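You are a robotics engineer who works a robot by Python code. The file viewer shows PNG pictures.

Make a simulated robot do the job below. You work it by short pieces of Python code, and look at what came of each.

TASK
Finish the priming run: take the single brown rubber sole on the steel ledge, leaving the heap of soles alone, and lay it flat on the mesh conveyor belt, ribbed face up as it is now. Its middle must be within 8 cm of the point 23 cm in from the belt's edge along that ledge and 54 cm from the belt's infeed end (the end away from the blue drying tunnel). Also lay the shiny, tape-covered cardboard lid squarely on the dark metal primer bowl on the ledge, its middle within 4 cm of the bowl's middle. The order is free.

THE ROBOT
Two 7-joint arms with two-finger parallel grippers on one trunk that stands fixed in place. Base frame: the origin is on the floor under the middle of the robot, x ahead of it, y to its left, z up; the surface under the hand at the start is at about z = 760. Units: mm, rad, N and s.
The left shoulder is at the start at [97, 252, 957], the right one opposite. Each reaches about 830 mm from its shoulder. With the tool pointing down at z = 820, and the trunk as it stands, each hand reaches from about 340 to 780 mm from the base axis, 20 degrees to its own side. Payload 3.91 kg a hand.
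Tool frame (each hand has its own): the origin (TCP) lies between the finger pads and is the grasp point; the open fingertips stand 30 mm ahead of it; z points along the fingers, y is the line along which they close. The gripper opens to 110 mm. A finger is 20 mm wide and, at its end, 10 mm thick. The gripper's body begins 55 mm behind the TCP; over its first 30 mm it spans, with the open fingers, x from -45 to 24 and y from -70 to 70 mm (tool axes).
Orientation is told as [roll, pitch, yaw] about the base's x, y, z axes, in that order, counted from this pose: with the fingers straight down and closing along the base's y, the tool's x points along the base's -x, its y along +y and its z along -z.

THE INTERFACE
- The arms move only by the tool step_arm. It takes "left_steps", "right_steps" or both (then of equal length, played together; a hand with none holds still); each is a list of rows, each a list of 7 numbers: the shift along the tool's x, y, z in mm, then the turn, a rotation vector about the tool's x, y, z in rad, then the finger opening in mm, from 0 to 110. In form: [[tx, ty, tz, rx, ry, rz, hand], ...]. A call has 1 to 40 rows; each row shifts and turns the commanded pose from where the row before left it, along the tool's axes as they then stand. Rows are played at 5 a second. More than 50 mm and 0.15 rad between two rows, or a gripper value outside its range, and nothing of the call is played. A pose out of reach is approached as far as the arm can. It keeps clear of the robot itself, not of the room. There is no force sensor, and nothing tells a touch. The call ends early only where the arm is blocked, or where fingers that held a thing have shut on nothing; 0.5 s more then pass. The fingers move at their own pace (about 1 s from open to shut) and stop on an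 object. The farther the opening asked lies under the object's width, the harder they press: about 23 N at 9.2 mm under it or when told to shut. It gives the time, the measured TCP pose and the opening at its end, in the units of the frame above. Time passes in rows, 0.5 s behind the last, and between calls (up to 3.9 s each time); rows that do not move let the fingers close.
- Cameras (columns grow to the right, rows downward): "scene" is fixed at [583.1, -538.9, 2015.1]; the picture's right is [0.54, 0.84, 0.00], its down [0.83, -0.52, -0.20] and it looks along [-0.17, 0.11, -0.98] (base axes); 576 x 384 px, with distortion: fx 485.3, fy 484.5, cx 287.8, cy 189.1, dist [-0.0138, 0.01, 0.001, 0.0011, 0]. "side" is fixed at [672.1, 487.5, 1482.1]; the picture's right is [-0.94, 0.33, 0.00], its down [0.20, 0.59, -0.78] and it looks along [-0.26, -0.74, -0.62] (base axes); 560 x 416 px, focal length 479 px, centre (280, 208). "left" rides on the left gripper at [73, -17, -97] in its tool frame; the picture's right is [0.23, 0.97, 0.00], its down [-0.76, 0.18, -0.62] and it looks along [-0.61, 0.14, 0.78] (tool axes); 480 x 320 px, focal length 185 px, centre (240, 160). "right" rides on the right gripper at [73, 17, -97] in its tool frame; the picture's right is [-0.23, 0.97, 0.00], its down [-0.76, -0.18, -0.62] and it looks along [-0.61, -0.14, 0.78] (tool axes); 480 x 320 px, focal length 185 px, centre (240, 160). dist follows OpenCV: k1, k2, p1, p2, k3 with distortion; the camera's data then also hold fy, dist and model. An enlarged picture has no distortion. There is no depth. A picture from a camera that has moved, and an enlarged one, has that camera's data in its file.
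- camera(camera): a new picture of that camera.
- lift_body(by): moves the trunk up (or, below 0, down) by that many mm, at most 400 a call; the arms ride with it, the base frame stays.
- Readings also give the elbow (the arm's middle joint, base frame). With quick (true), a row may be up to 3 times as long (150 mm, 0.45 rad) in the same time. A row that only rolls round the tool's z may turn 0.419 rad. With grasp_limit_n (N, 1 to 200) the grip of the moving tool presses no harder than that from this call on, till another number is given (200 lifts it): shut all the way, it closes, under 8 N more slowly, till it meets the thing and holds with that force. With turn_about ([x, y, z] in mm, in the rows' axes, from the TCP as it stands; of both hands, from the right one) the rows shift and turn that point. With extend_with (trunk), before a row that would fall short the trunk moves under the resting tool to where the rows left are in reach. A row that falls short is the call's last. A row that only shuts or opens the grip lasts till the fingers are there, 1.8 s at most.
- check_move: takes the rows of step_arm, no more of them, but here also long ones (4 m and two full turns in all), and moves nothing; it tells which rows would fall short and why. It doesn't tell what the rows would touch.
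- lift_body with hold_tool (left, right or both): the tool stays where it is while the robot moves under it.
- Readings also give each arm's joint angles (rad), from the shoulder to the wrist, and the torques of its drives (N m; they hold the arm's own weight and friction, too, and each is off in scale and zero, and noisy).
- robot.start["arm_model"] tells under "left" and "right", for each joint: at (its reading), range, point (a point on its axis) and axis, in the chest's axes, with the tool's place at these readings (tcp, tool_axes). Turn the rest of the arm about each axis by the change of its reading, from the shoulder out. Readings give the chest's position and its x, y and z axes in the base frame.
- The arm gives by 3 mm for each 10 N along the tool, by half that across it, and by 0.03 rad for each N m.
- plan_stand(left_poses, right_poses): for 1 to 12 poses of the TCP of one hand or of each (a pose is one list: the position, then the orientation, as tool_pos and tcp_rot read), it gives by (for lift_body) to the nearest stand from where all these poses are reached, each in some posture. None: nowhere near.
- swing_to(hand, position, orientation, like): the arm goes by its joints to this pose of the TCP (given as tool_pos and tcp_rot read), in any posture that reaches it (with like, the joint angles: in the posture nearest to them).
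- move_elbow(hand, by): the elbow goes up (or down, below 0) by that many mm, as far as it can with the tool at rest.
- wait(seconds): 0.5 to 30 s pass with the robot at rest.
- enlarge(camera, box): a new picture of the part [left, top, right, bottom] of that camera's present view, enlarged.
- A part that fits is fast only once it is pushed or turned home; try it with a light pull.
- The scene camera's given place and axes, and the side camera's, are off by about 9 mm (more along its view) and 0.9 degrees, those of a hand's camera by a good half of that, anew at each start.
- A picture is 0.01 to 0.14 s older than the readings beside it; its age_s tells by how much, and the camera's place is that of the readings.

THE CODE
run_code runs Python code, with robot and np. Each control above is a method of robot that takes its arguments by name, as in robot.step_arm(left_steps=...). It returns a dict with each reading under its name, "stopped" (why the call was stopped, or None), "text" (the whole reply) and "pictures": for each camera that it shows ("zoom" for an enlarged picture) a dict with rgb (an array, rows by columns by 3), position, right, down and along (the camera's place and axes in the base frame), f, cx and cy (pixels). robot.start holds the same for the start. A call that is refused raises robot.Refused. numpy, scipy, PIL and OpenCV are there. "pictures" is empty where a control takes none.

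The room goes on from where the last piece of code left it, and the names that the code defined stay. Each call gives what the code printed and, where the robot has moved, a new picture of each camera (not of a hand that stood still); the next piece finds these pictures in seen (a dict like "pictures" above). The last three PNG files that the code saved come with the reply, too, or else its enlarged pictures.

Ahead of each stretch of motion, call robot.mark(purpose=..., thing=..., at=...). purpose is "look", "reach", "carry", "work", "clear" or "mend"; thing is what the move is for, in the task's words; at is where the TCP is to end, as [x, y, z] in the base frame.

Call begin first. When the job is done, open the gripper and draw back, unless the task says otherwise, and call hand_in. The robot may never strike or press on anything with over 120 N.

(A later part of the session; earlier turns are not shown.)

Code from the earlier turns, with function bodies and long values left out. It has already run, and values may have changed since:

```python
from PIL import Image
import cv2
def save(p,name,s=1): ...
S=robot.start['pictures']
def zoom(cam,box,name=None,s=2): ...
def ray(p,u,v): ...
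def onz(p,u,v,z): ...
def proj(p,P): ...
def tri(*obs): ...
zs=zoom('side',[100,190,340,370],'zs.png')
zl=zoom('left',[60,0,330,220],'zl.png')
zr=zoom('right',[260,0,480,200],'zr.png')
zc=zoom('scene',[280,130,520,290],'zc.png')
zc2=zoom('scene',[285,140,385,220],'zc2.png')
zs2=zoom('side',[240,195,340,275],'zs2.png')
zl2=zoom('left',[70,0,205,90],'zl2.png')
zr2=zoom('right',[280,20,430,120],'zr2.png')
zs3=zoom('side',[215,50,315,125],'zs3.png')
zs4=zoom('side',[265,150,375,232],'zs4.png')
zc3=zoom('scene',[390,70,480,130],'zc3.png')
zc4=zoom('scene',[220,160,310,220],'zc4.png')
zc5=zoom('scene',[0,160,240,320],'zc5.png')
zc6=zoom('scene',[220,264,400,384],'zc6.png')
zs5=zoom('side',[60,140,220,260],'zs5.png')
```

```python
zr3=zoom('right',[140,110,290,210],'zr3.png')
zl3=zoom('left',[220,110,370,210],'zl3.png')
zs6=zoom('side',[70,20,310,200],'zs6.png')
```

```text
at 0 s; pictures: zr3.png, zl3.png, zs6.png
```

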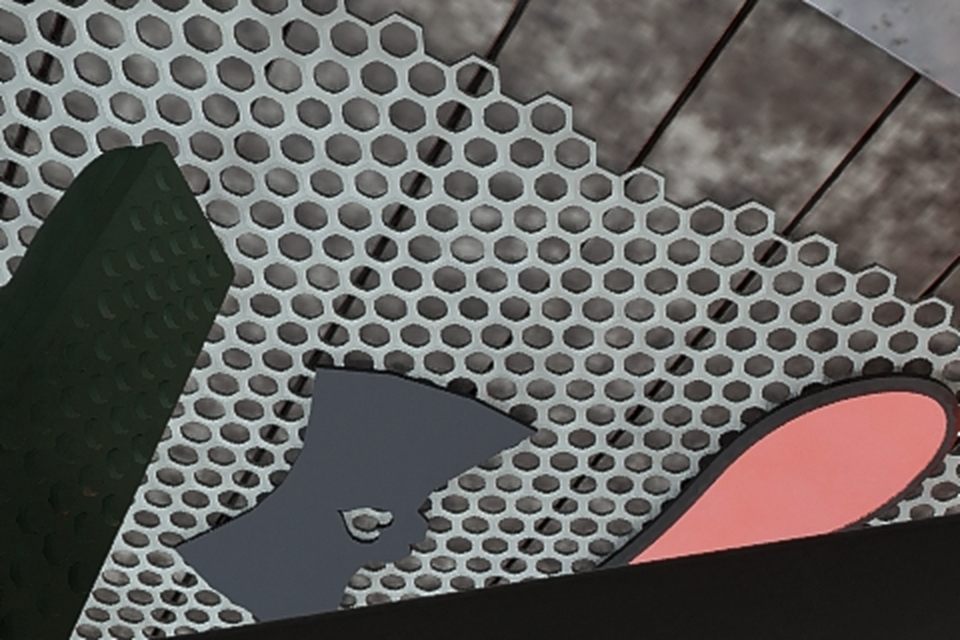

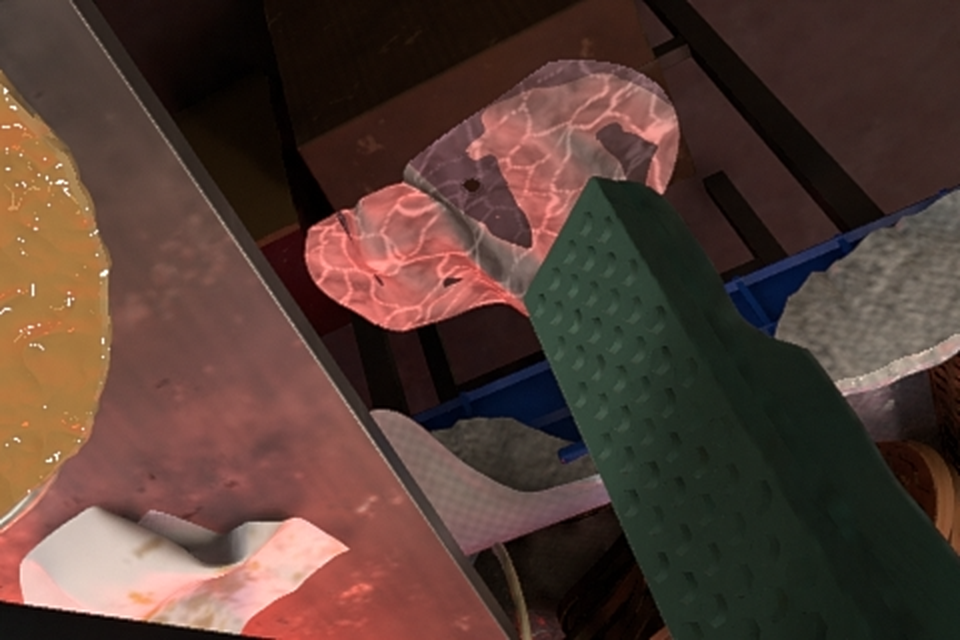

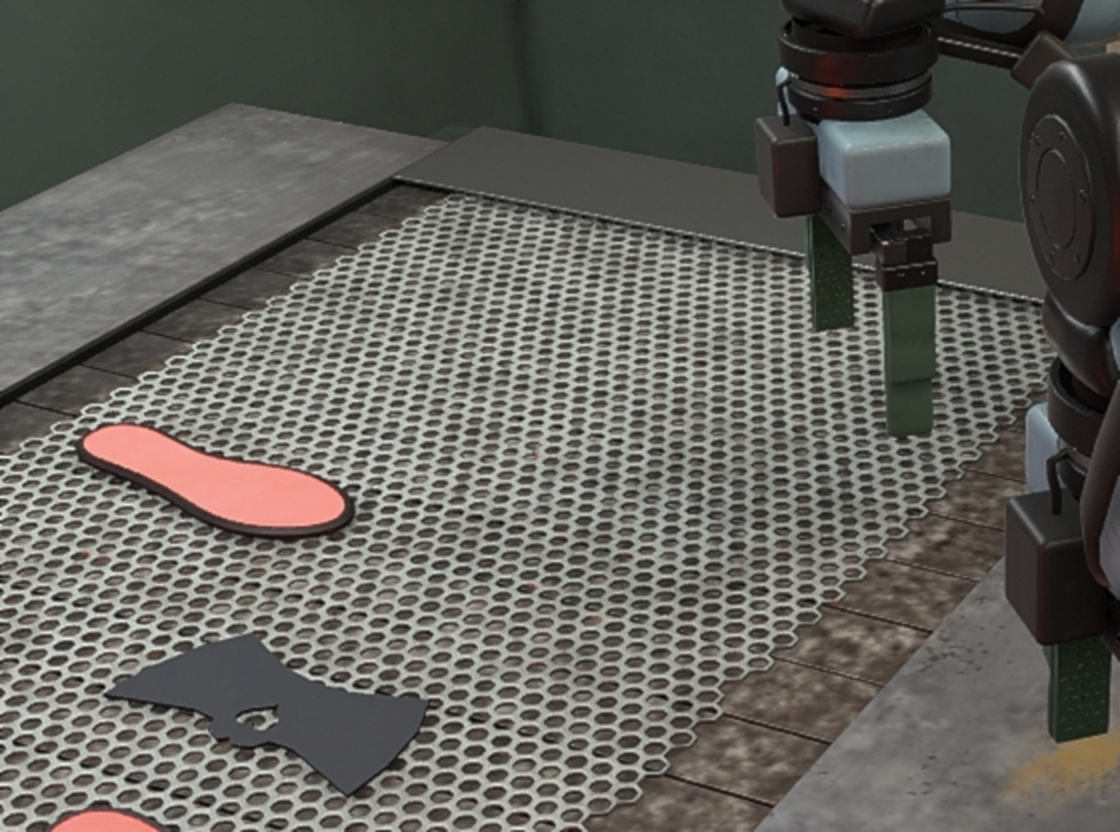

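```python
from scipy.spatial.transform import Rotation as Rot
from scipy.optimize import least_squares
for q in (zc,zc2,zc3,zc4,zc5,zc6,S['scene']): q['cam']='scene'
for q in (zs,zs2,zs3,zs4,zs5,zs6,S['side']): q['cam']='side'
for q in (zl,zl2,zl3,S['left']): q['cam']='left'
for q in (zr,zr2,zr3,S['right']): q['cam']='right'
cams=['scene','side','left','right']
def corr(p,x):
    M=np.array([p['right'],p['down'],p['along']],float).T
    U,_,Vt=np.linalg.svd(M);M=U@Vt
    M2=M@Rot.from_rotvec(x[3:]).as_matrix()
    q=dict(p);q['position']=np.array(p['position'])+M@x[:3]
    q['right'],q['down'],q['along']=M2.T
    return q
known=[(zs4,333,313,[440.3,-94.5,1035.9],.7),(zs4,445,291,[420.3,-94.5,1035.9],.7),
(zs3,345,463,[408.1,-500.4,1011.4],.7),(zs3,436,452,[388.1,-500.4,1011.4],.7),
(zs3,571,710,[398.1,-381.4,1011.4],1.5),(zs4,707,762,[430.3,24.5,1035.9],1.5),
(zc3,284,651,[430.3,-103.5,1035.9],1.5),(zc4,383,703,[408.1,-500.4,1011.4],1.),(zc4,950,333,[408.1,-390.4,1011.4],1.),
(zl,385,308,[420.3,-94.5,1035.9],.8),(zl,386,378,[440.3,-94.5,1035.9],.8),(zl3,594,177,[420.3,15.5,1035.9],.8),(zl3,523,297,[440.3,15.5,1035.9],.8),
(zr2,262,497,[388.1,-390.4,1011.4],.8),(zr,448,397,[408.1,-390.4,1011.4],.8),(zr3,163,142,[388.1,-500.4,1011.4],.8),(zr3,236,271,[408.1,-500.4,1011.4],.8)]
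pts={
'r0c1':[(zc2,596,433),(zl2,309,177),(zr2,449,186),(zs2,406,449)],
'r0c2':[(zc2,641,368),(zl2,397,157),(zr2,541,124),(zs2,478,504)],
'r1c1':[(zc2,645,467),(zl2,347,256),(zr2,468,240),(zs2,352,485)],
'r1c2':[(zc2,687,405),(zl2,427,238),(zr2,550,187),(zs2,420,535)],
'r2c1':[(zc2,700,501),(zl2,389,340),(zr2,488,297)],
'r2c2':[(zc2,738,446),(zl2,459,325),(zr2,559,254),(zs2,345,572)],
'r3c1':[(zc2,755,537),(zl2,425,418),(zr2,505,351)],
'r3c2':[(zc2,790,485),(zl2,487,405),(zr2,569,314)],
'r4c1':[(zc2,803,566),(zl2,453,480),(zr2,518,398)],
'r4c2':[(zc2,837,518),(zl2,513,468),(zr2,580,364)],
'toe1':[(zc2,258,190),(zs2,811,228)],
'toe2':[(zc2,438,300),(zs2,628,347)],
'st1':[(zc2,885,381),(zl2,664,393),(zr2,716,227),(zs2,396,768)],
'st2':[(zc2,677,635),(zl2,320,418),(zr2,371,403)],
'st3':[(zc2,612,606),(zl2,268,342),(zr2,337,355)],
'bk1':[(zc6,231,431),(zs5,712,218),(zr3,317,368)],
'bk2':[(zc6,478,441),(zs5,588,360),(zr3,537,431)],
'bk3':[(zc6,290,657),(zs5,485,226),(zr3,338,510)],
'bk4':[(zs5,448,118),(zr3,177,548)],
}
def bundle(known,pts):
    names=list(pts)
    P0=np.array([tri(*[(p,u/2,v/2) for p,u,v in pts[n]])[0] for n in names])
    def res(x):
        C={c:x[6*i:6*i+6] for i,c in enumerate(cams)}
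        P=x[24:].reshape(-1,3);r=[]
        for c in cams:
            k=1 if c in('scene','side') else .55
            r+=list(C[c][:3]/(np.array([5,5,9])*k))+list(C[c][3:]/(0.009*k))
        def e(p,u,v,X,s):
            q=corr(p,C[p['cam']]);d=(np.array(X)-q['position'])@q['along']
            return list((proj(q,X)-[u/2,v/2])*d/q['f']/s)
        for p,u,v,X,s in known: r+=e(p,u,v,X,s)
        for n,X in zip(names,P):
            for p,u,v in pts[n]: r+=e(p,u,v,X,.8)
        return np.array(r)
    sol=least_squares(res,np.r_[np.zeros(24),P0.ravel()],x_scale=np.r_[np.tile([1,1,1,.001,.001,.001],4),np.ones(P0.size)])
    C={c:sol.x[6*i:6*i+6] for i,c in enumerate(cams)}
    return C,dict(zip(names,sol.x[24:].reshape(-1,3))),sol
C,PP,sol=bundle(known,pts)
print(C);print(PP);print(sol.fun[:24+2*len(known)].round(1),np.std(sol.fun))
```

```text
{'scene': array([ 6.025, -2.533,  4.576,  0.011,  0.012,  0.012]), 'side': array([-1.338,  5.935, -4.53 ,  0.003,  0.   ,  0.015]), 'left': array([ 2.864, -0.403,  9.004,  0.002,  0.001,  0.002]), 'right': array([-1.195,  1.368, 10.885, -0.002, -0.002,  0.006])}
{'r0c1': array([ 424.87 , -259.991,  769.008]), 'r0c2': array([ 416.061, -238.865,  768.708]), 'r1c1': array([ 439.53 , -253.666,  768.964]), 'r1c2': array([ 431.316, -234.122,  768.804]), 'r2c1': array([ 455.829, -246.304,  769.079]), 'r2c2': array([ 448.918, -228.887,  768.715]), 'r3c1': array([ 472.153, -239.524,  769.401]), 'r3c2': array([ 465.599, -223.469,  769.411]), 'r4c1': array([ 486.157, -233.892,  770.209]), 'r4c2': array([ 480.038, -218.191,  769.885]), 'toe1': array([ 315.575, -298.86 ,  768.845]), 'toe2': array([ 369.066, -274.746,  769.129]), 'st1': array([ 454.955, -181.772,  758.429]), 'st2': array([ 481.751, -271.428,  760.098]), 'st3': array([ 465.73 , -281.756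,  759.204]), 'bk1': array([ 619.904, -637.954,  756.278]), 'bk2': array([ 676.809, -559.133,  756.152]), 'bk3': array([ 703.634, -663.443,  756.546]), 'bk4': array([ 709.596, -747.559,  757.969])}
[ 1.2 -0.5  0.5  1.3  1.3  1.3 -0.3  1.2 -0.5  0.3  0.1  1.7  1.  -0.1
  1.8  0.4  0.1  0.3 -0.4  0.5  2.2 -0.5 -0.3  1.2 -0.7  0.9  0.3  0.1
  0.1  0.2  0.6 -0.9  0.4 -0.6 -0.4 -0.6  0.7 -0.2  0.4 -0.9 -0.3  0.9
  0.2 -0.6  0.7  0.7 -0.2 -0.8 -0.4  0.8 -0.6 -0.3 -0.7  0.2  0.3 -0.5
  0.7  0.5] 0.49155931709696676
at 0 s; pictures: none, as the robot has not moved
```

```python
def K(p): return corr(p,C[p['cam']])
def Z(p,u,v,z): return onz(K(p),u/2,v/2,z)
def T(*obs): return tri(*[(K(p),u/2,v/2) for p,u,v in obs])
# ledge edge
E=[Z(zc5,166,130,760),Z(zc5,617,226,760),Z(zc5,1085,322,760),Z(zc,0,520,760),Z(zc,580,644,760),Z(zc,1068,746,760)]
print(np.array(E))
E=np.array(E);d=E[-1]-E[0];d/=np.linalg.norm(d);print('dir',d,np.degrees(np.arctan2(d[1],d[0])))
n=np.array([d[1],-d[0],0])
print('perp',(E-E[0])@n)
F=np.array([Z(zc5,165,131,760),Z(zc5,0,615,760),Z(zs6,397,178,760),Z(zs6,1035,299,760)]);print(F,(F-E[0])@d,(F-E[0])@n)
print('ledge end',(Z(zc5,20,97,760)-E[0])@d,(Z(zs6,232,103,760)-E[0])@d,(Z(zs6,450,142,760)-E[0])@d,'plate end',(Z(zs6,482,127,760)-E[0])@d)
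print('mesh edge',(Z(zc5,600,365,754)-E[0])@n, 'ledge near edge',(Z(zc,0,70,760)-E[0])@n,(Z(zc,1152,302,760)-E[0])@n)
print('slats',[((Z(zc5,u,v,752)-E[0])@d).round(1) for u,v in [(272,160),(386,184),(501,208),(616,233),(732,257),(848,282),(964,307),(1083,331)]])
print('A',T((zc,976,492),(zs,210,637),(zl,528,566)))
print('B',T((zc,598,586),(zs,318,238)))
zb=zoom('scene',[350,155,500,275],'zb.png');zb['cam']='scene'
zsb=zoom('side',[105,250,255,370],'zsb.png');zsb['cam']='side'
zsc=zoom('side',[180,215,320,345],'zsc.png');zsc['cam']='side'
```

```text
[[  -9.625 -930.299  760.   ]
 [ 172.966 -748.916  760.   ]
 [ 357.996 -562.397  760.   ]
 [ 458.593 -461.583  760.   ]
 [ 683.916 -238.183  760.   ]
 [ 869.397  -52.579  760.   ]]
dir [0.708 0.707 0.   ] 44.957501514714785
perp [ 0.     0.664 -0.584 -0.843  0.281 -0.   ]
[[   -9.418  -931.015   760.   ]
 [  177.87  -1122.326   760.   ]
 [  519.253 -1470.367   760.   ]
 [   88.729 -1029.5     760.   ]] [-0.36  -3.006 -7.352 -0.496] [  0.654 268.366 755.865 139.693]
ledge end -84.4755019886445 -100.54889021504886 -98.6047398681636 plate end -142.19629477450036
mesh edge 75.8258891286508 ledge near edge -248.9545010557294 -250.0865202612195
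slats [np.float64(58.0), np.float64(123.5), np.float64(189.3), np.float64(255.1), np.float64(320.9), np.float64(386.7), np.float64(452.2), np.float64(519.0)]
A (array([724.8, -45.2, 847.6]), [1.0, 0.6, 1.3])
B (array([ 656.4, -235.6,  853.3]), [1.9, 1.9])
at 0 s; pictures: zb.png, zsb.png, zsc.png
```

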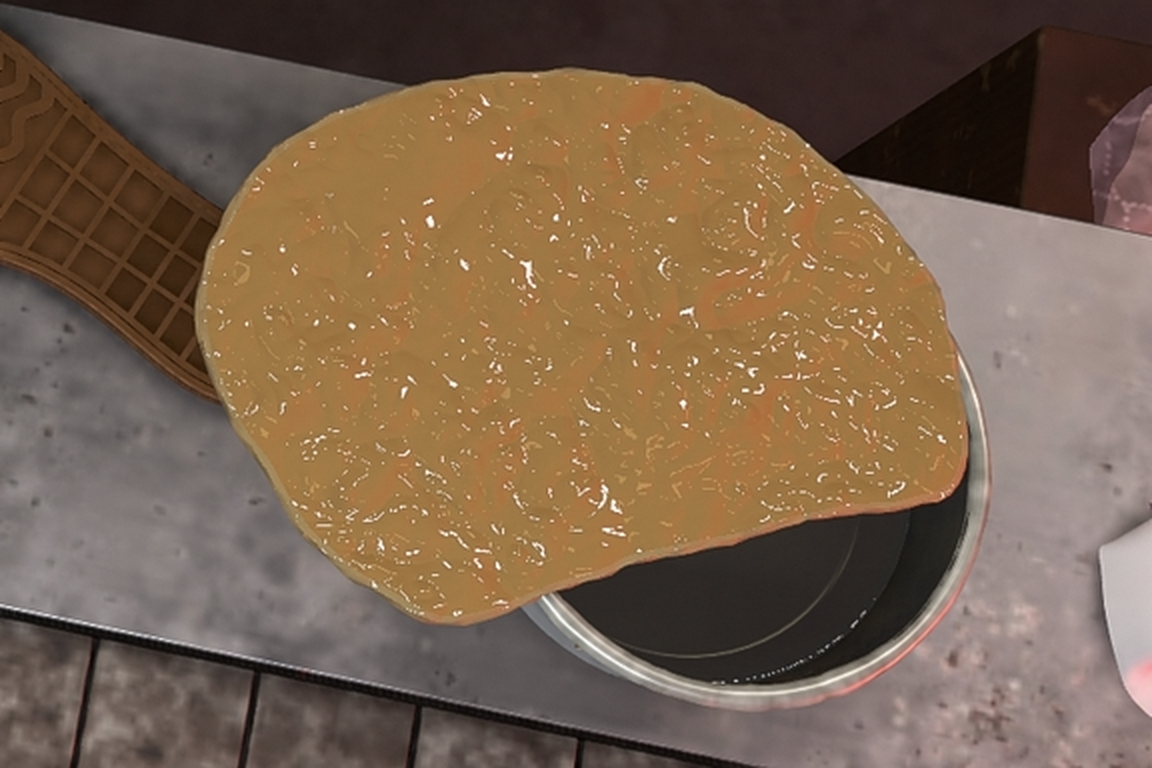

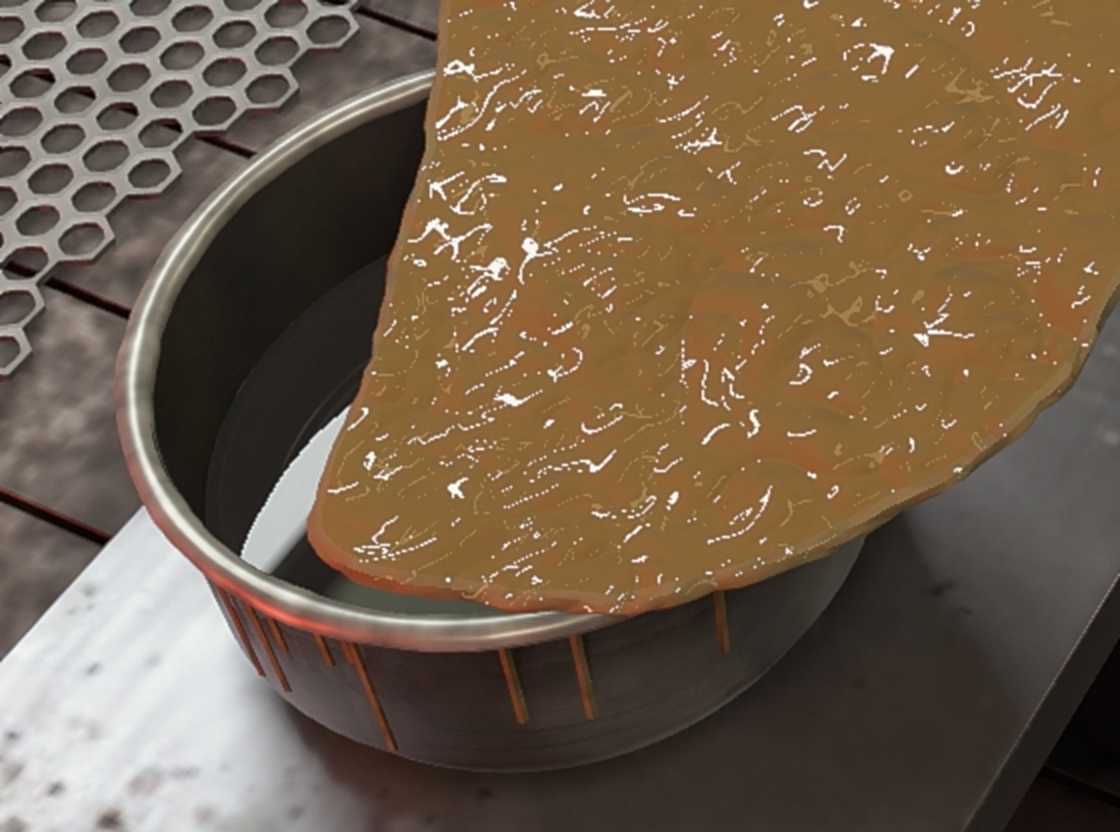

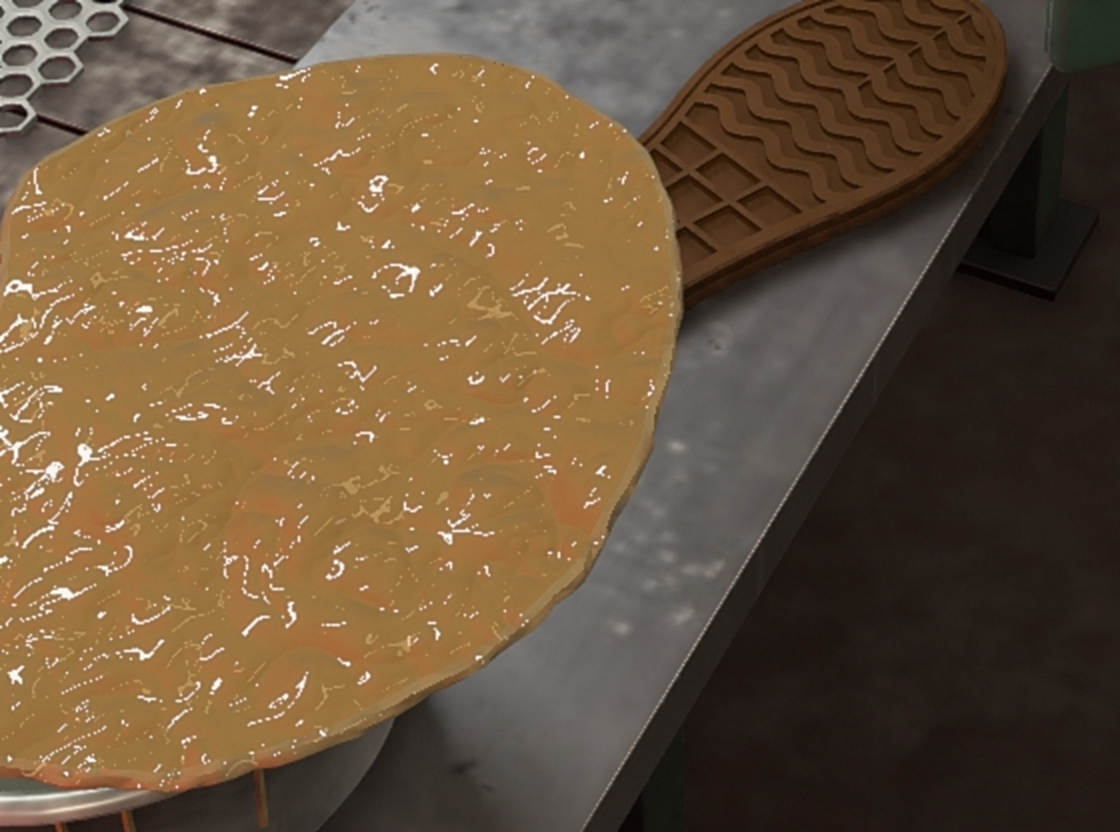

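```python
rim=[(zb,u,v) for u,v in [(545,603),(590,645),(650,678),(720,695),(790,691),(850,672),(910,630),(955,568),(979,490),(977,420)]]+\
[(zsb,u,v) for u,v in [(425,83),(330,122),(240,187),(165,285),(137,390),(155,480),(215,560),(320,612),(450,632),(560,622)]]
def rr(x): return [np.linalg.norm(Z(p,u,v,x[2])[:2]-x[:2])-x[3] for p,u,v in rim]
s=least_squares(rr,[680,-100,840,90]);print(s.x,s.fun);bowl=s.x
def lidmask(p):
    h=cv2.cvtColor(p['rgb'],cv2.COLOR_RGB2HSV).astype(int)
    m=((h[...,0]>=11)&(h[...,0]<=26)&(h[...,1]>95)&(h[...,2]>115)).astype(np.uint8)
    m=cv2.morphologyEx(m,cv2.MORPH_CLOSE,np.ones((3,3)))
    cs,_=cv2.findContours(m,cv2.RETR_EXTERNAL,cv2.CHAIN_APPROX_NONE);c=max(cs,key=cv2.contourArea)
    m=np.zeros_like(m);cv2.drawContours(m,[c],-1,1,-1)
    m=cv2.morphologyEx(m,cv2.MORPH_OPEN,cv2.getStructuringElement(cv2.MORPH_ELLIPSE,(15,15)))
    cs,_=cv2.findContours(m,cv2.RETR_EXTERNAL,cv2.CHAIN_APPROX_NONE);c=max(cs,key=cv2.contourArea)
    return c[:,0]+.5
def ortho(p,z,x0,x1,y0,y1,s=2):
    q=K(p)
    # picture: up = +x, left = +y
    xs=x1-(np.arange(int((x1-x0)*s))+.5)/s; ys=y1-(np.arange(int((y1-y0)*s))+.5)/s
    X,Y=np.meshgrid(xs,ys,indexing='ij');P=np.stack([X,Y,np.full_like(X,z)],-1)
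    uv=proj(q,P.reshape(-1,3)).reshape(2,*X.shape).astype(np.float32)-.5
    im=cv2.remap(p['rgb'],uv[0],uv[1],cv2.INTER_CUBIC)
    for x in range(int(np.ceil(x0/50))*50,int(x1),50):
        r=int((x1-x)*s);cv2.line(im,(0,r),(im.shape[1],r),(0,255,255),1);cv2.putText(im,str(x),(2,r-2),0,.45,(255,255,0),1)
    for y in range(int(np.ceil(y0/50))*50,int(y1),50):
        c=int((y1-y)*s);cv2.line(im,(c,0),(c,im.shape[0]),(0,255,255),1);cv2.putText(im,str(y),(c+2,12),0,.45,(255,255,0),1)
    return im,(lambda P:(int((y1-P[1])*s),int((x1-P[0])*s)))
im,f=ortho(zc,850,440,800,-320,40,2.5)
for p,col in ((zb,(255,0,0)),(zs,(0,255,0)),(zl,(0,0,255)),(zr,(255,0,255))):
    c=lidmask(p);q=K(p);W=np.array([onz(q,u,v,850) for u,v in c])
    for w in W: cv2.circle(im,f(w),1,col,-1)
    if p is zb or p is zs:
        M=cv2.moments(W[:,:2].astype(np.float32));print(M['m10']/M['m00'],M['m01']/M['m00'],M['m00'],cv2.minAreaRect(W[:,:2].astype(np.float32)))
    if p is zb: LW=W
cv2.circle(im,f(bowl),int(bowl[3]*2.5),(255,255,255),1);cv2.circle(im,f(bowl),3,(255,255,255),-1)
Image.fromarray(im).save('o1.png')
im,f=ortho(zr,769,280,580,-380,-140,3);Image.fromarray(im).save('o2.png')
im,f=ortho(S['scene'],757,-100,1000,-1150,200,.9);Image.fromarray(im).save('o3.png')
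```

```text
[ 664.09  -102.14   841.449   95.5  ] [ 0.187  0.265  0.015 -0.32  -1.053 -1.029 -1.091 -0.949 -0.091  0.442
 -0.889  0.388  0.717  0.843  0.922  0.877  1.126 -0.025 -0.262 -0.072]
595.0981279517232 -130.44944065477443 46512.81007624748 ((590.8324584960938, -126.51046752929688), (280.7135009765625, 203.04962158203125), 71.4645004272461)
595.8182915359095 -127.31109572320078 46661.65360760108 ((591.974853515625, -122.71189880371094), (280.4895324707031, 203.46128845214844), 71.41849517822266)
at 0 s; pictures: o1.png, o2.png, o3.png
```

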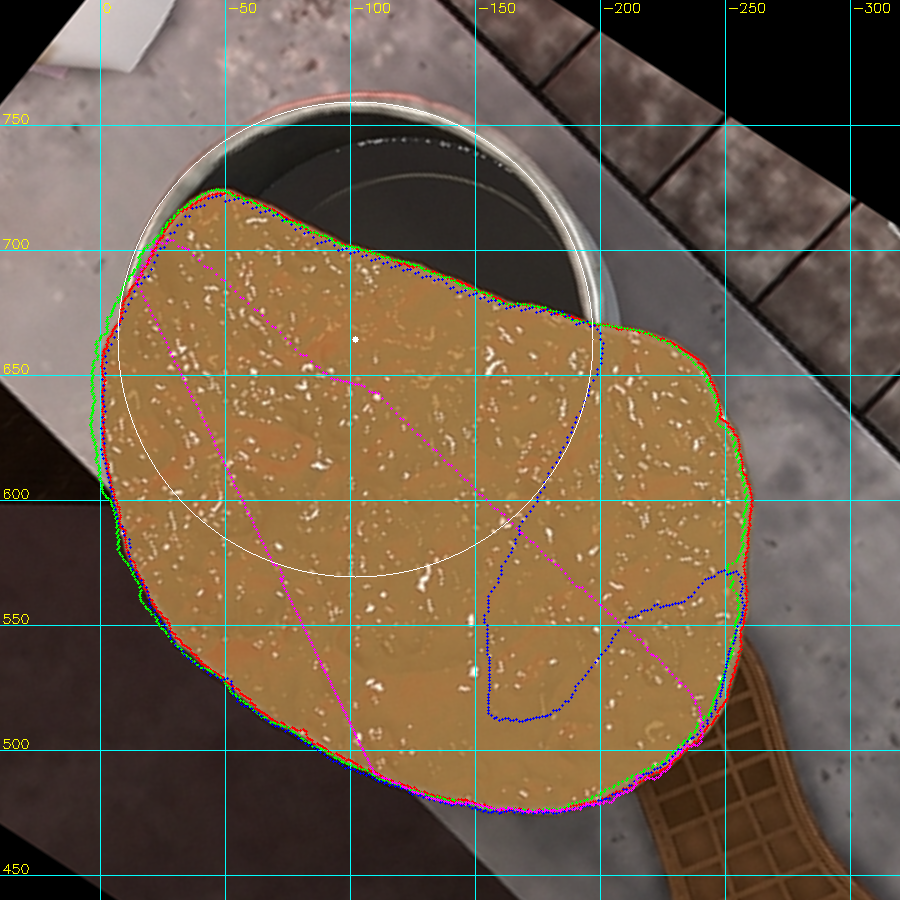

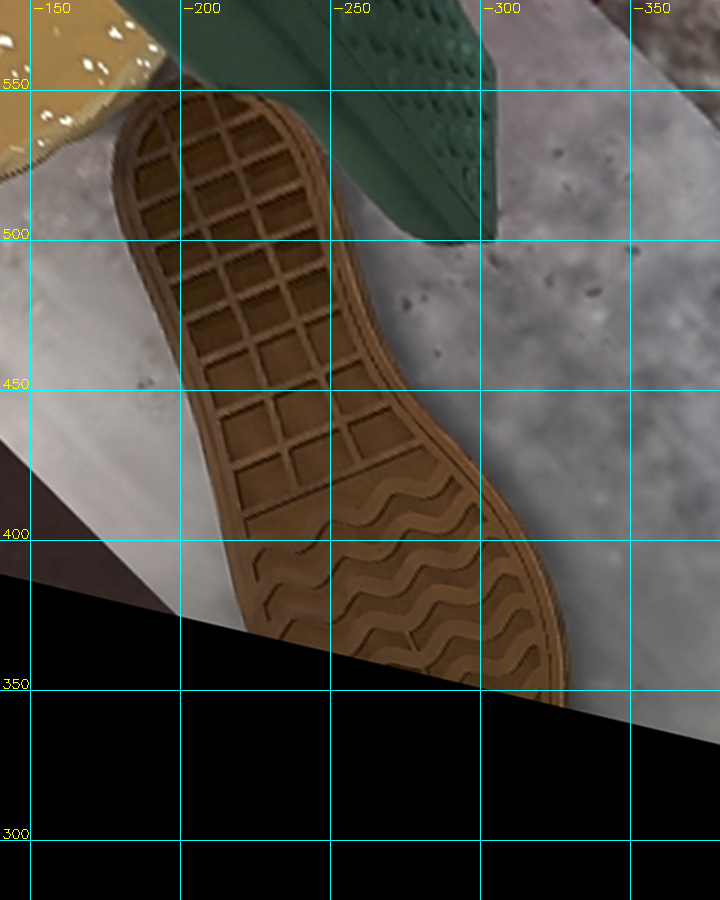

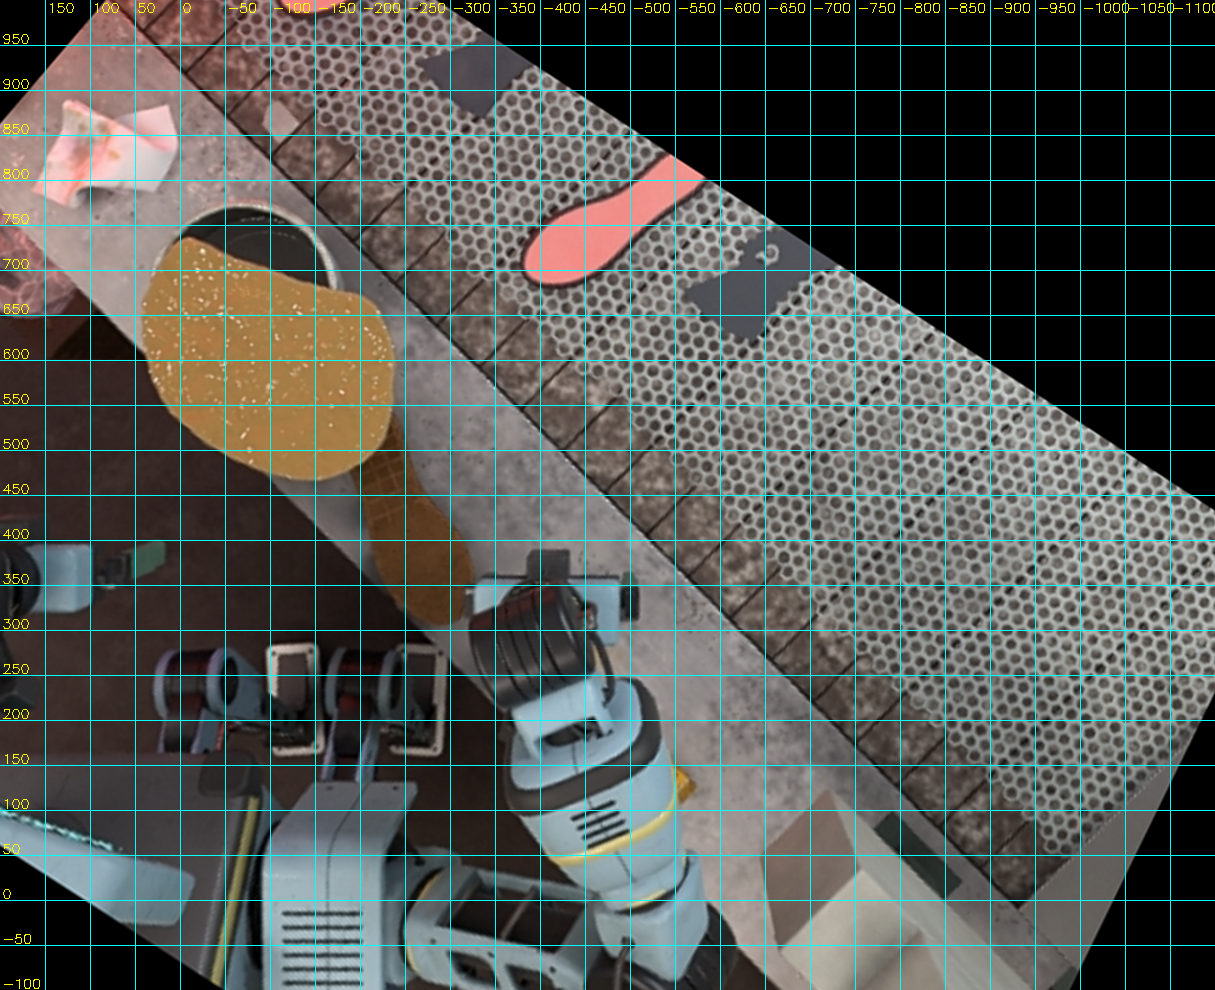

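```python
from scipy.spatial.transform import Slerp
R0=np.diag([-1.,1,-1])
def Rof(rpy): return Rot.from_euler('xyz',rpy).as_matrix()@R0
def rpyof(R): return Rot.from_matrix(R@R0.T).as_euler('xyz')
last=robot.start
def pose(r=None,h='right'):
    r=r or last
    return np.array(r[h+'_tool_pos'],float),Rof(r[h+'_tcp_rot'])
def rows_of(P0,Ra,seq):
    out=[];p,R=P0,Ra
    for q,Q,g in seq:
        out.append([*map(float,R.T@(q-p)),*map(float,Rot.from_matrix(R.T@Q).as_rotvec()),float(g)]);p,R=q,Q
    return out
def ease(t,a=.25):
    v=1/(1-a)
    return v*t*t/(2*a) if t<a else (1-v*(1-t)**2/(2*a) if t>1-a else v*(t-a/2))
def bez(Ps,s):
    Ps=[np.array(p,float) for p in Ps]
    while len(Ps)>1: Ps=[a+(b-a)*s for a,b in zip(Ps,Ps[1:])]
    return Ps[0]
def sl(Ra,Rb,s): return Ra@Rot.from_rotvec(Rot.from_matrix(Ra.T@Rb).as_rotvec()*s).as_matrix()
def win(t,a,b): return ease(min(1,max(0,(t-a)/(b-a))))
def seg(Ps,Ra,Rb,g0,g1,N,rw=(0,1),gw=(0,1)):
    return [(bez(Ps,ease(i/N)),sl(Ra,Rb,win(i/N,*rw)),g0+(g1-g0)*min(1,max(0,(i/N-gw[0])/(gw[1]-gw[0])))) for i in range(1,N+1)]
def lim(rows):
    a=np.array(rows);return len(rows),np.linalg.norm(a[:,:3],axis=1).max().round(1),np.linalg.norm(a[:,3:6],axis=1).max().round(3)
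lidc=np.array([594.,-128.])
rel=LW[:,:2]-lidc;ang=np.degrees(np.arctan2(-rel[:,1],-rel[:,0]));rad=np.linalg.norm(rel,axis=1)
for a in range(0,70,5): print(a,rad[np.abs(ang-a)<1.5].mean().round(1),end='; ')
ya=np.radians(35);u=np.array([np.cos(ya),np.sin(ya),0])
Rl=np.array([[-u[1],u[0],0],[0,0,1],u]).T
re=rad[np.abs(ang-35)<3].mean()
Pe=np.r_[lidc,849.5]-re*u;print(Pe)
Ppre=Pe-62*u;Pg=Pe-4*u
P,R=pose()
seq=seg([P,[390,-330,960],Ppre-45*u+[0,0,15],Ppre],R,Rl,110,40,17)
rows=rows_of(P,R,seq);print(lim(rows))
sh=np.r_[bowl[:2]-lidc,0]
r=robot.check_move(right_steps=rows_of(P,R,seq+[(Pg,Rl,40),(Pg+sh+[0,0,10],Rl,40)]));print(r)
AM=robot.start['arm_model']['right']
def fk(q,r=None):
    r=r or last
    Rc=np.array(r['chest axes']).T;pc=np.array(r['chest position'])
    Rm=np.eye(3);t=np.zeros(3);J=[]
    for i in range(7):
        a=np.array(AM['axis'][i]);p=np.array(AM['point'][i])
        J.append(pc+Rc@(Rm@p+t))
        Ri=Rot.from_rotvec(a/np.linalg.norm(a)*(q[i]-AM['at'][i])).as_matrix()
        t=Rm@(p-Ri@p)+t;Rm=Rm@Ri
    return pc+Rc@(Rm@np.array(AM['tcp'])+t),Rc@Rm@np.array(AM['tool_axes']).T,np.array(J)
print(fk(AM['at']))
def track(q,seq):
    q=np.array(q,float);out=[]
    lo,hi=np.array(AM['range']).T
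    for p,Q,g in seq:
        def e(x):
            a,b,_=fk(x);return np.r_[a-p,200*Rot.from_matrix(Q.T@b).as_rotvec(),3*(x-q)]
        s=least_squares(e,np.clip(q,lo+1e-3,hi-1e-3),bounds=(lo,hi));q=s.x;out.append((q,fk(q)[2],np.linalg.norm(s.fun[:6])))
    return out
for q,J,e in track(AM['at'],seq)[::2]: print(q,J[3].round(),J[5].round(),round(e,1))
```

```text
0 110.5; 5 113.7; 10 116.6; 15 122.0; 20 125.5; 25 130.3; 30 133.1; 35 136.0; 40 138.6; 45 141.2; 50 142.5; 55 143.3; 60 142.3; 65 139.9; [ 482.52  -206.059  849.5  ]
(17, np.float64(29.7), np.float64(0.14))
{'stopped': None, 'text': 'right hand would fall short: row 11, 12, 13, 14, 15, 16, 17, 18 (row 11: joint 4 at its end (1 is at the shoulder); short by 18.0 mm and 0.14 rad; another posture of the arm reaches the last pose; with extend_with the robot looks for a place from which the rows are in reach)', 'right hand would fall short': 'row 11, 12, 13, 14, 15, 16, 17, 18 (row 11: joint 4 at its end (1 is at the shoulder); short by 18.0 mm and 0.14 rad; another posture of the arm reaches the last pose; with extend_with the robot looks for a place from which the rows are in reach)', 'pictures': {}}
(array([ 397.896, -445.534, 1040.529]), array([[-1.   , -0.001,  0.001],
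       [-0.001,  1.   ,  0.   ],
       [-0.001,  0.   , -1.   ]]), array([[  95.886, -181.996,  956.974],
       [  95.9  , -251.996,  956.974],
       [  94.671, -338.798, 1006.33 ],
       [ 119.051, -535.299, 1132.675],
       [ 211.785, -523.08 , 1175.399],
       [ 397.738, -445.542, 1230.49 ],
       [ 397.749, -445.54 , 1175.499]]))
[ 0.692  2.082  0.414  1.784  2.198 -1.827  0.412] [ 118. -536. 1131.] [ 397. -445. 1229.] 0.0
[ 0.736  2.007  0.401  1.88   2.23  -1.733  0.546] [ 113. -549. 1110.] [ 384. -440. 1209.] 0.0
[ 0.839  1.808  0.357  2.069  2.197 -1.565  0.799] [ 108. -573. 1049.] [ 358. -433. 1163.] 0.0
[ 0.858  1.439  0.431  2.269  1.997 -1.516  1.099] [ 129. -584.  932.] [ 331. -424. 1102.] 0.0
[ 0.716  1.125  0.546  2.442  1.772 -1.424  1.26 ] [ 128. -559.  829.] [ 306. -414. 1035.] 0.0
[ 0.594  0.862  0.536  2.513  1.584 -1.272  1.259] [ 107. -515.  751.] [ 299. -407.  967.] 10.8
[ 0.497  0.585  0.465  2.513  1.448 -1.087  1.138] [  77. -447.  686.] [ 298. -396.  896.] 21.7
[ 0.446  0.373  0.398  2.513  1.355 -0.953  1.043] [  57. -384.  653.] [ 294. -374.  850.] 20.1
[ 0.439  0.29   0.379  2.513  1.325 -0.925  1.01 ] [  53. -358.  643.] [ 292. -364.  837.] 18.0
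at 0 s; pictures: scene, side
```

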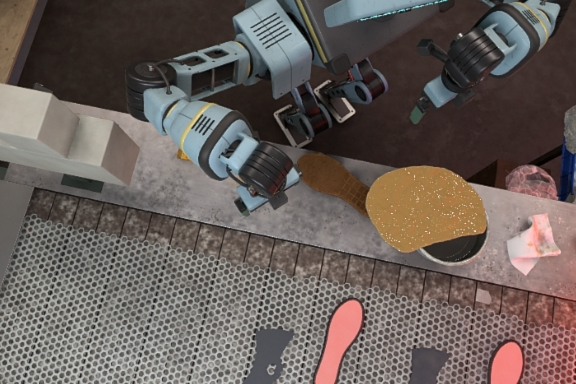

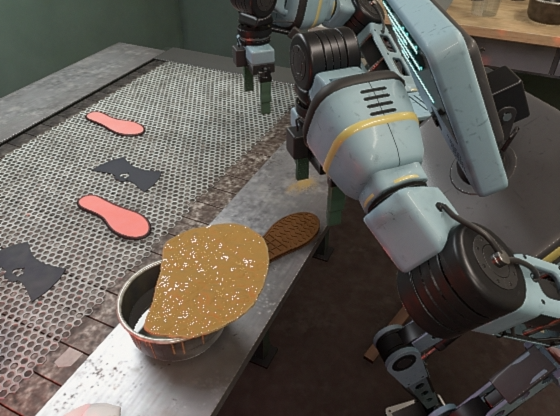

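```python
for a in range(65,140,5): print(a,rad[np.abs(ang-a)<1.5].mean().round(1),end='; ')
print()
def lidplan(deg,up=1):
    ya=np.radians(deg);u=np.array([np.cos(ya),np.sin(ya),0])
    Rl=np.array([[-u[1]*up,u[0]*up,0],[0,0,up],u]).T
    re=rad[np.abs(ang-deg)<3].mean()
    return u,Rl,np.r_[lidc,849.5]-re*u
for deg in (55,65,75):
  for up in (1,-1):
    u,Rl,Pe=lidplan(deg,up);Ppre=Pe-60*u;Pg=Pe-4*u
    seq=seg([P,Ppre-25*u+[0,0,30],Ppre],R,Rl,110,40,16 if up>0 else 26)
    full=seq+[(Ppre+28*u,Rl,40),(Pg,Rl,40),(Pg+sh/2+[0,0,10],Rl,40),(Pg+sh,Rl,40)]
    print(deg,up,lim(rows_of(P,R,full)),robot.check_move(right_steps=rows_of(P,R,full))['text'])
    tr=track(AM['at'],full)
    for q,J,e in (tr[len(seq)//2],tr[-5],tr[-3],tr[-1]): print('   ',q.round(2),J[3].round(),J[5].round(),round(e,1))
```

```text
65 139.9; 70 136.8; 75 135.2; 80 131.9; 85 131.7; 90 132.2; 95 132.1; 100 130.5; 105 129.6; 110 127.5; 115 128.3; 120 126.4; 125 121.1; 130 114.4; 135 106.8; 
55 1 (20, np.float64(38.7), np.float64(0.138)) every row is in reach
    [ 0.6   1.41  0.35  2.11  2.11 -1.13  0.78] [ 121. -582.  913.] [ 390. -467. 1012.] 0.0
    [ 0.48  0.84  0.3   2.17  2.08 -0.78  0.61] [  85. -507.  741.] [ 369. -450.  850.] 0.0
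    [ 0.68  0.86  0.05  2.15  1.92 -0.65  0.73] [ 130. -504.  740.] [ 401. -404.  850.] 0.0
    [ 0.99  0.76 -0.18  1.95  1.82 -0.68  0.76] [ 202. -476.  733.] [ 471. -378.  850.] 0.0
55 -1 (30, np.float64(38.7), np.float64(0.139)) right hand would fall short: row 13, 14, 15, 16, 17, 18, 19 (row 13: joint 4 at its end (1 is at the shoulder); short by 13.0 mm and 0.14 rad; another posture of the arm reaches the last pose; with extend_with the robot looks for a place from which the rows are in reach)
    [ 0.61  1.18  0.47  2.51  1.16 -1.24 -0.35] [ 117. -565.  842.] [ 308. -387. 1006.] 11.1
    [ 0.55  0.69  0.35  2.17  1.94 -0.93 -2.43] [  96. -472.  706.] [ 369. -450.  850.] 0.0
    [ 0.71  0.68  0.14  2.15  1.78 -0.84 -2.34] [ 136. -464.  702.] [ 401. -404.  850.] 0.0
    [ 0.96  0.61 -0.06  1.95  1.69 -0.84 -2.34] [ 206. -440.  704.] [ 471. -378.  850.] 0.0
65 1 (20, np.float64(38.7), np.float64(0.135)) right hand would fall short: row 13, 14 (row 13: joint 1, 5 at its end (1 is at the shoulder); short by 8.0 mm and 0.105 rad; another posture of the arm reaches the last pose; with extend_with the robot looks for a place from which the rows are in reach)
    [ 0.32  1.72  0.41  1.92  2.49 -1.02  0.39] [ 142. -580. 1004.] [ 437. -487. 1012.] 0.0
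    [-1.15  1.64  1.66  1.97  2.86 -0.64  0.08] [ 148. -582.  947.] [ 432. -470.  903.] 47.7
    [-1.15  1.77  1.66  1.99  2.86 -0.5   0.09] [ 188. -573.  937.] [ 454. -421.  896.] 40.0
    [-1.15  1.99  1.68  1.75  2.86 -0.53  0.09] [ 254. -544.  921.] [ 524. -398.  890.] 33.9
65 -1 (30, np.float64(38.7), np.float64(0.145)) every row is in reach
    [ 0.59  1.16  0.46  2.42  1.23 -1.11 -0.5 ] [ 114. -563.  836.] [ 329. -410.  996.] 0.0
    [ 0.79  0.66  0.28  1.91  2.03 -1.2  -2.53] [ 157. -463.  705.] [ 429. -481.  850.] 0.0
    [ 0.88  0.61  0.13  1.93  1.92 -1.11 -2.48] [ 184. -446.  699.] [ 453. -431.  850.] 0.0
    [ 1.11  0.53 -0.03  1.71  1.84 -1.11 -2.52] [ 248. -419.  711.] [ 523. -405.  850.] 0.0
75 1 (20, np.float64(38.7), np.float64(0.132)) right hand would fall short: row 13, 14 (row 13: joint 1, 5 at its end (1 is at the shoulder); short by 7.0 mm and 0.087 rad; another posture of the arm reaches the last pose; with extend_with the robot looks for a place from which the rows are in reach)
    [ 0.05  1.89  0.56  1.71  2.71 -1.11  0.16] [ 185. -563. 1040.] [ 486. -499. 1013.] 0.0
    [-1.15  1.81  1.7   1.68  2.86 -0.96  0.04] [ 203. -568.  934.] [ 500. -491.  902.] 46.9
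    [-1.15  1.9   1.69  1.74  2.86 -0.81  0.06] [ 229. -557.  928.] [ 512. -438.  896.] 40.8
    [-1.15  2.13  1.73  1.46  2.86 -0.87  0.05] [ 293. -518.  913.] [ 583. -415.  889.] 33.7
75 -1 (30, np.float64(38.7), np.float64(0.152)) every row is in reach
    [ 0.6   1.26  0.38  2.26  1.41 -0.92 -0.66] [ 118. -572.  864.] [ 364. -437.  991.] 0.0
    [ 1.02  0.67  0.14  1.64  2.12 -1.41 -2.64] [ 215. -461.  725.] [ 494. -500.  850.] 0.0
    [ 1.06  0.6   0.04  1.7   2.04 -1.31 -2.59] [ 230. -441.  716.] [ 509. -446.  849.] 0.0
    [ 1.29  0.5  -0.09  1.43  1.96 -1.32 -2.67] [ 292. -410.  737.] [ 579. -420.  850.] 0.0
at 0 s; pictures: scene, side
```

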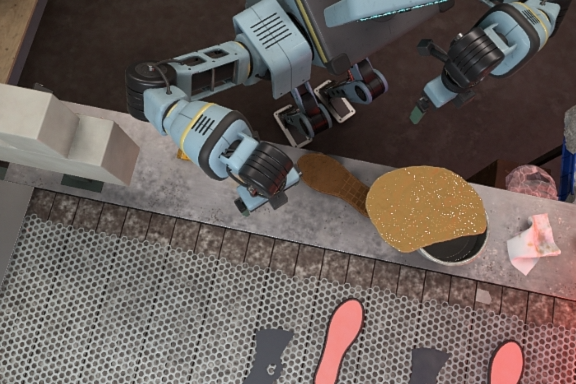

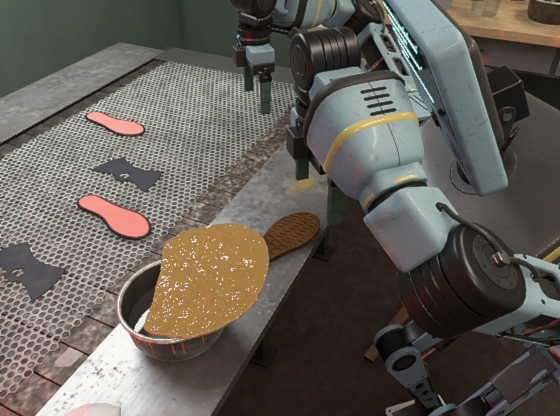

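```python
def fk(q,h,r=None):
    r=r or last;AM=robot.start['arm_model'][h]
    Rc=np.array(r['chest axes']).T;pc=np.array(r['chest position'])
    Rm=np.eye(3);t=np.zeros(3);J=[]
    for i in range(7):
        a=np.array(AM['axis'][i]);p=np.array(AM['point'][i])
        J.append(pc+Rc@(Rm@p+t))
        Ri=Rot.from_rotvec(a/np.linalg.norm(a)*(q[i]-AM['at'][i])).as_matrix()
        t=Rm@(p-Ri@p)+t;Rm=Rm@Ri
    return pc+Rc@(Rm@np.array(AM['tcp'])+t),Rc@Rm@np.array(AM['tool_axes']).T,np.array(J)
def track(h,seq,q=None):
    AM=robot.start['arm_model'][h]
    q=np.array(last[h+'_joint angles'] if q is None else q,float);out=[]
    lo,hi=np.array(AM['range']).T
    for p,Q,g in seq:
        def e(x):
            a,b,_=fk(x,h);return np.r_[a-p,200*Rot.from_matrix(Q.T@b).as_rotvec(),3*(x-q)]
        s=least_squares(e,np.clip(q,lo+1e-3,hi-1e-3),bounds=(lo,hi));q=s.x;out.append((q,fk(q,h)[2],np.linalg.norm(s.fun[:6])))
    return out
for a in range(-95,-60,4):
    m=np.abs(ang-a)<1.5;e=LW[m,:2].mean(0)
    print(a,e.round(1),'over now',(np.linalg.norm(e-bowl[:2])-100.5).round(1),'after',(np.linalg.norm(e-lidc)-100.5).round(1))
P,R=pose(h='left')
for deg in (-55,-65):
  for up in (1,-1):
    ya=np.radians(deg);u=np.array([np.cos(ya),np.sin(ya),0])
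    Rl=np.array([[-u[1]*up,u[0]*up,0],[0,0,up],u]).T
    Pe=np.array([573,-14,849.5]);Ppre=Pe-60*u;Pg=Pe-9*u
    N=int(np.linalg.norm(Rot.from_matrix(R.T@Rl).as_rotvec())/.14*4/3)+1
    seq=seg([P,Ppre-50*u+[0,0,40],Ppre],R,Rl,110,40,N)
    full=seq+[(Ppre+28*u,Rl,40),(Pg,Rl,40),(Pg+sh/2+[0,0,10],Rl,40),(Pg+sh,Rl,40)]
    print(deg,up,lim(rows_of(P,R,full)),robot.check_move(left_steps=rows_of(P,R,full))['text'])
    tr=track('left',full)
    for q,J,e in (tr[len(seq)//4],tr[len(seq)//2],tr[-5],tr[-3],tr[-1]): print('   ',q.round(2),J[3].round(),J[5].round(),round(e,1))
zc7=zoom('scene',[426,90,576,230],'zc7.png');zc7['cam']='scene'
zl4=zoom('left',[240,70,480,240],'zl4.png');zl4['cam']='left'
```

```text
-95 [605.   -4.9] over now 13.3 after 23.1
-91 [596.4  -7.5] over now 15.8 after 20.0
-87 [587.8  -9.4] over now 19.6 after 18.2
-83 [579.5 -11.1] over now 23.8 after 17.3
-79 [571.6 -14.9] over now 26.6 after 14.8
-75 [564.6 -18.3] over now 29.6 after 13.1
-71 [557.5 -22.1] over now 32.8 after 11.5
-67 [551.1 -27. ] over now 35.1 after 9.2
-63 [544.8 -31. ] over now 38.3 after 8.2
-55 1 (30, np.float64(38.7), np.float64(0.139)) left hand would fall short: row 18, 19, 20, 21, 22, 23, 27, 28, 30 (row 18: joint 5 at its end (1 is at the shoulder); short by 10.0 mm and 0.14 rad; another posture of the arm reaches the last pose; with extend_with the robot looks for a place from which the rows are in reach)
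    [ 2.62  0.19 -1.29  1.77 -1.49  1.89 -1.92] [ 400.  286. 1091.] [ 390.   -9. 1180.] 0.0
    [ 2.5   0.51 -1.62  2.34 -2.38  1.5  -2.37] [ 391.  387. 1036.] [ 346.   83. 1011.] 0.0
    [ 2.58  0.73 -2.    2.19 -2.86  0.44 -3.  ] [ 350.  454. 1034.] [433. 171. 945.] 84.7
    [ 2.52  0.59 -1.96  2.04 -2.86  0.43 -3.  ] [ 379.  414. 1029.] [463. 130. 940.] 80.6
    [ 2.51  0.58 -2.    1.78 -2.86  0.17 -3.  ] [ 382.  411. 1024.] [536. 159. 934.] 79.5
-55 -1 (20, np.float64(38.7), np.float64(0.138)) every row is in reach
    [ 2.42  0.39 -1.14  1.83 -1.39  1.62 -1.5 ] [ 407.  353. 1026.] [ 441.   77. 1161.] 0.0
    [ 1.99  0.73 -1.08  2.15 -1.79  1.05 -1.43] [358. 454. 907.] [ 439.  178. 1021.] 0.0
    [ 1.3   0.66 -0.83  2.16 -2.52  0.42 -1.23] [277. 439. 747.] [430. 191. 849.] 0.0
    [ 1.38  0.51 -0.88  2.02 -2.54  0.44 -1.26] [307. 395. 742.] [459. 149. 849.] 0.0
    [ 1.64  0.6  -1.09  1.77 -2.27  0.19 -1.33] [343. 417. 805.] [529. 175. 849.] 0.1
-65 1 (31, np.float64(38.7), np.float64(0.14)) left hand would fall short: row 19, 20, 21, 22, 23, 24, 28, 31 (row 19: joint 5, 7 at its end (1 is at the shoulder); short by 9.0 mm and 0.14 rad; another posture of the arm reaches the last pose; with extend_with the robot looks for a place from which the rows are in reach)
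    [ 2.62  0.2  -1.27  1.76 -1.49  1.88 -1.93] [ 400.  291. 1089.] [ 395.   -3. 1185.] 0.0
    [ 2.45  0.58 -1.55  2.32 -2.35  1.41 -2.44] [ 384.  408. 1019.] [ 360.  101. 1019.] 0.0
    [ 2.59  0.75 -2.05  2.06 -2.86  0.11 -3.  ] [ 345.  460. 1035.] [472. 194. 943.] 90.1
    [ 2.53  0.61 -1.99  1.94 -2.86  0.14 -3.  ] [ 376.  419. 1030.] [494. 149. 939.] 85.5
    [ 2.49  0.57 -2.02  1.65 -2.86 -0.13 -3.  ] [ 384.  410. 1019.] [568. 179. 931.] 83.4
-65 -1 (20, np.float64(38.7), np.float64(0.135)) every row is in reach
    [ 2.4   0.39 -1.13  1.79 -1.36  1.63 -1.57] [ 407.  354. 1021.] [ 455.   83. 1162.] 0.0
    [ 1.96  0.72 -1.03  2.05 -1.62  1.06 -1.65] [357. 453. 900.] [ 469.  192. 1021.] 0.0
    [ 1.46  0.75 -0.95  2.03 -1.72  0.27 -1.9 ] [294. 460. 786.] [467. 213. 849.] 0.0
    [ 1.48  0.58 -0.95  1.92 -1.88  0.32 -1.8 ] [321. 413. 770.] [489. 166. 849.] 0.0
    [ 1.48  0.47 -0.79  1.65 -1.42  0.49 -2.33] [333. 384. 763.] [559. 192. 850.] 0.1
at 0 s; pictures: scene, side, zc7.png, zl4.png
```

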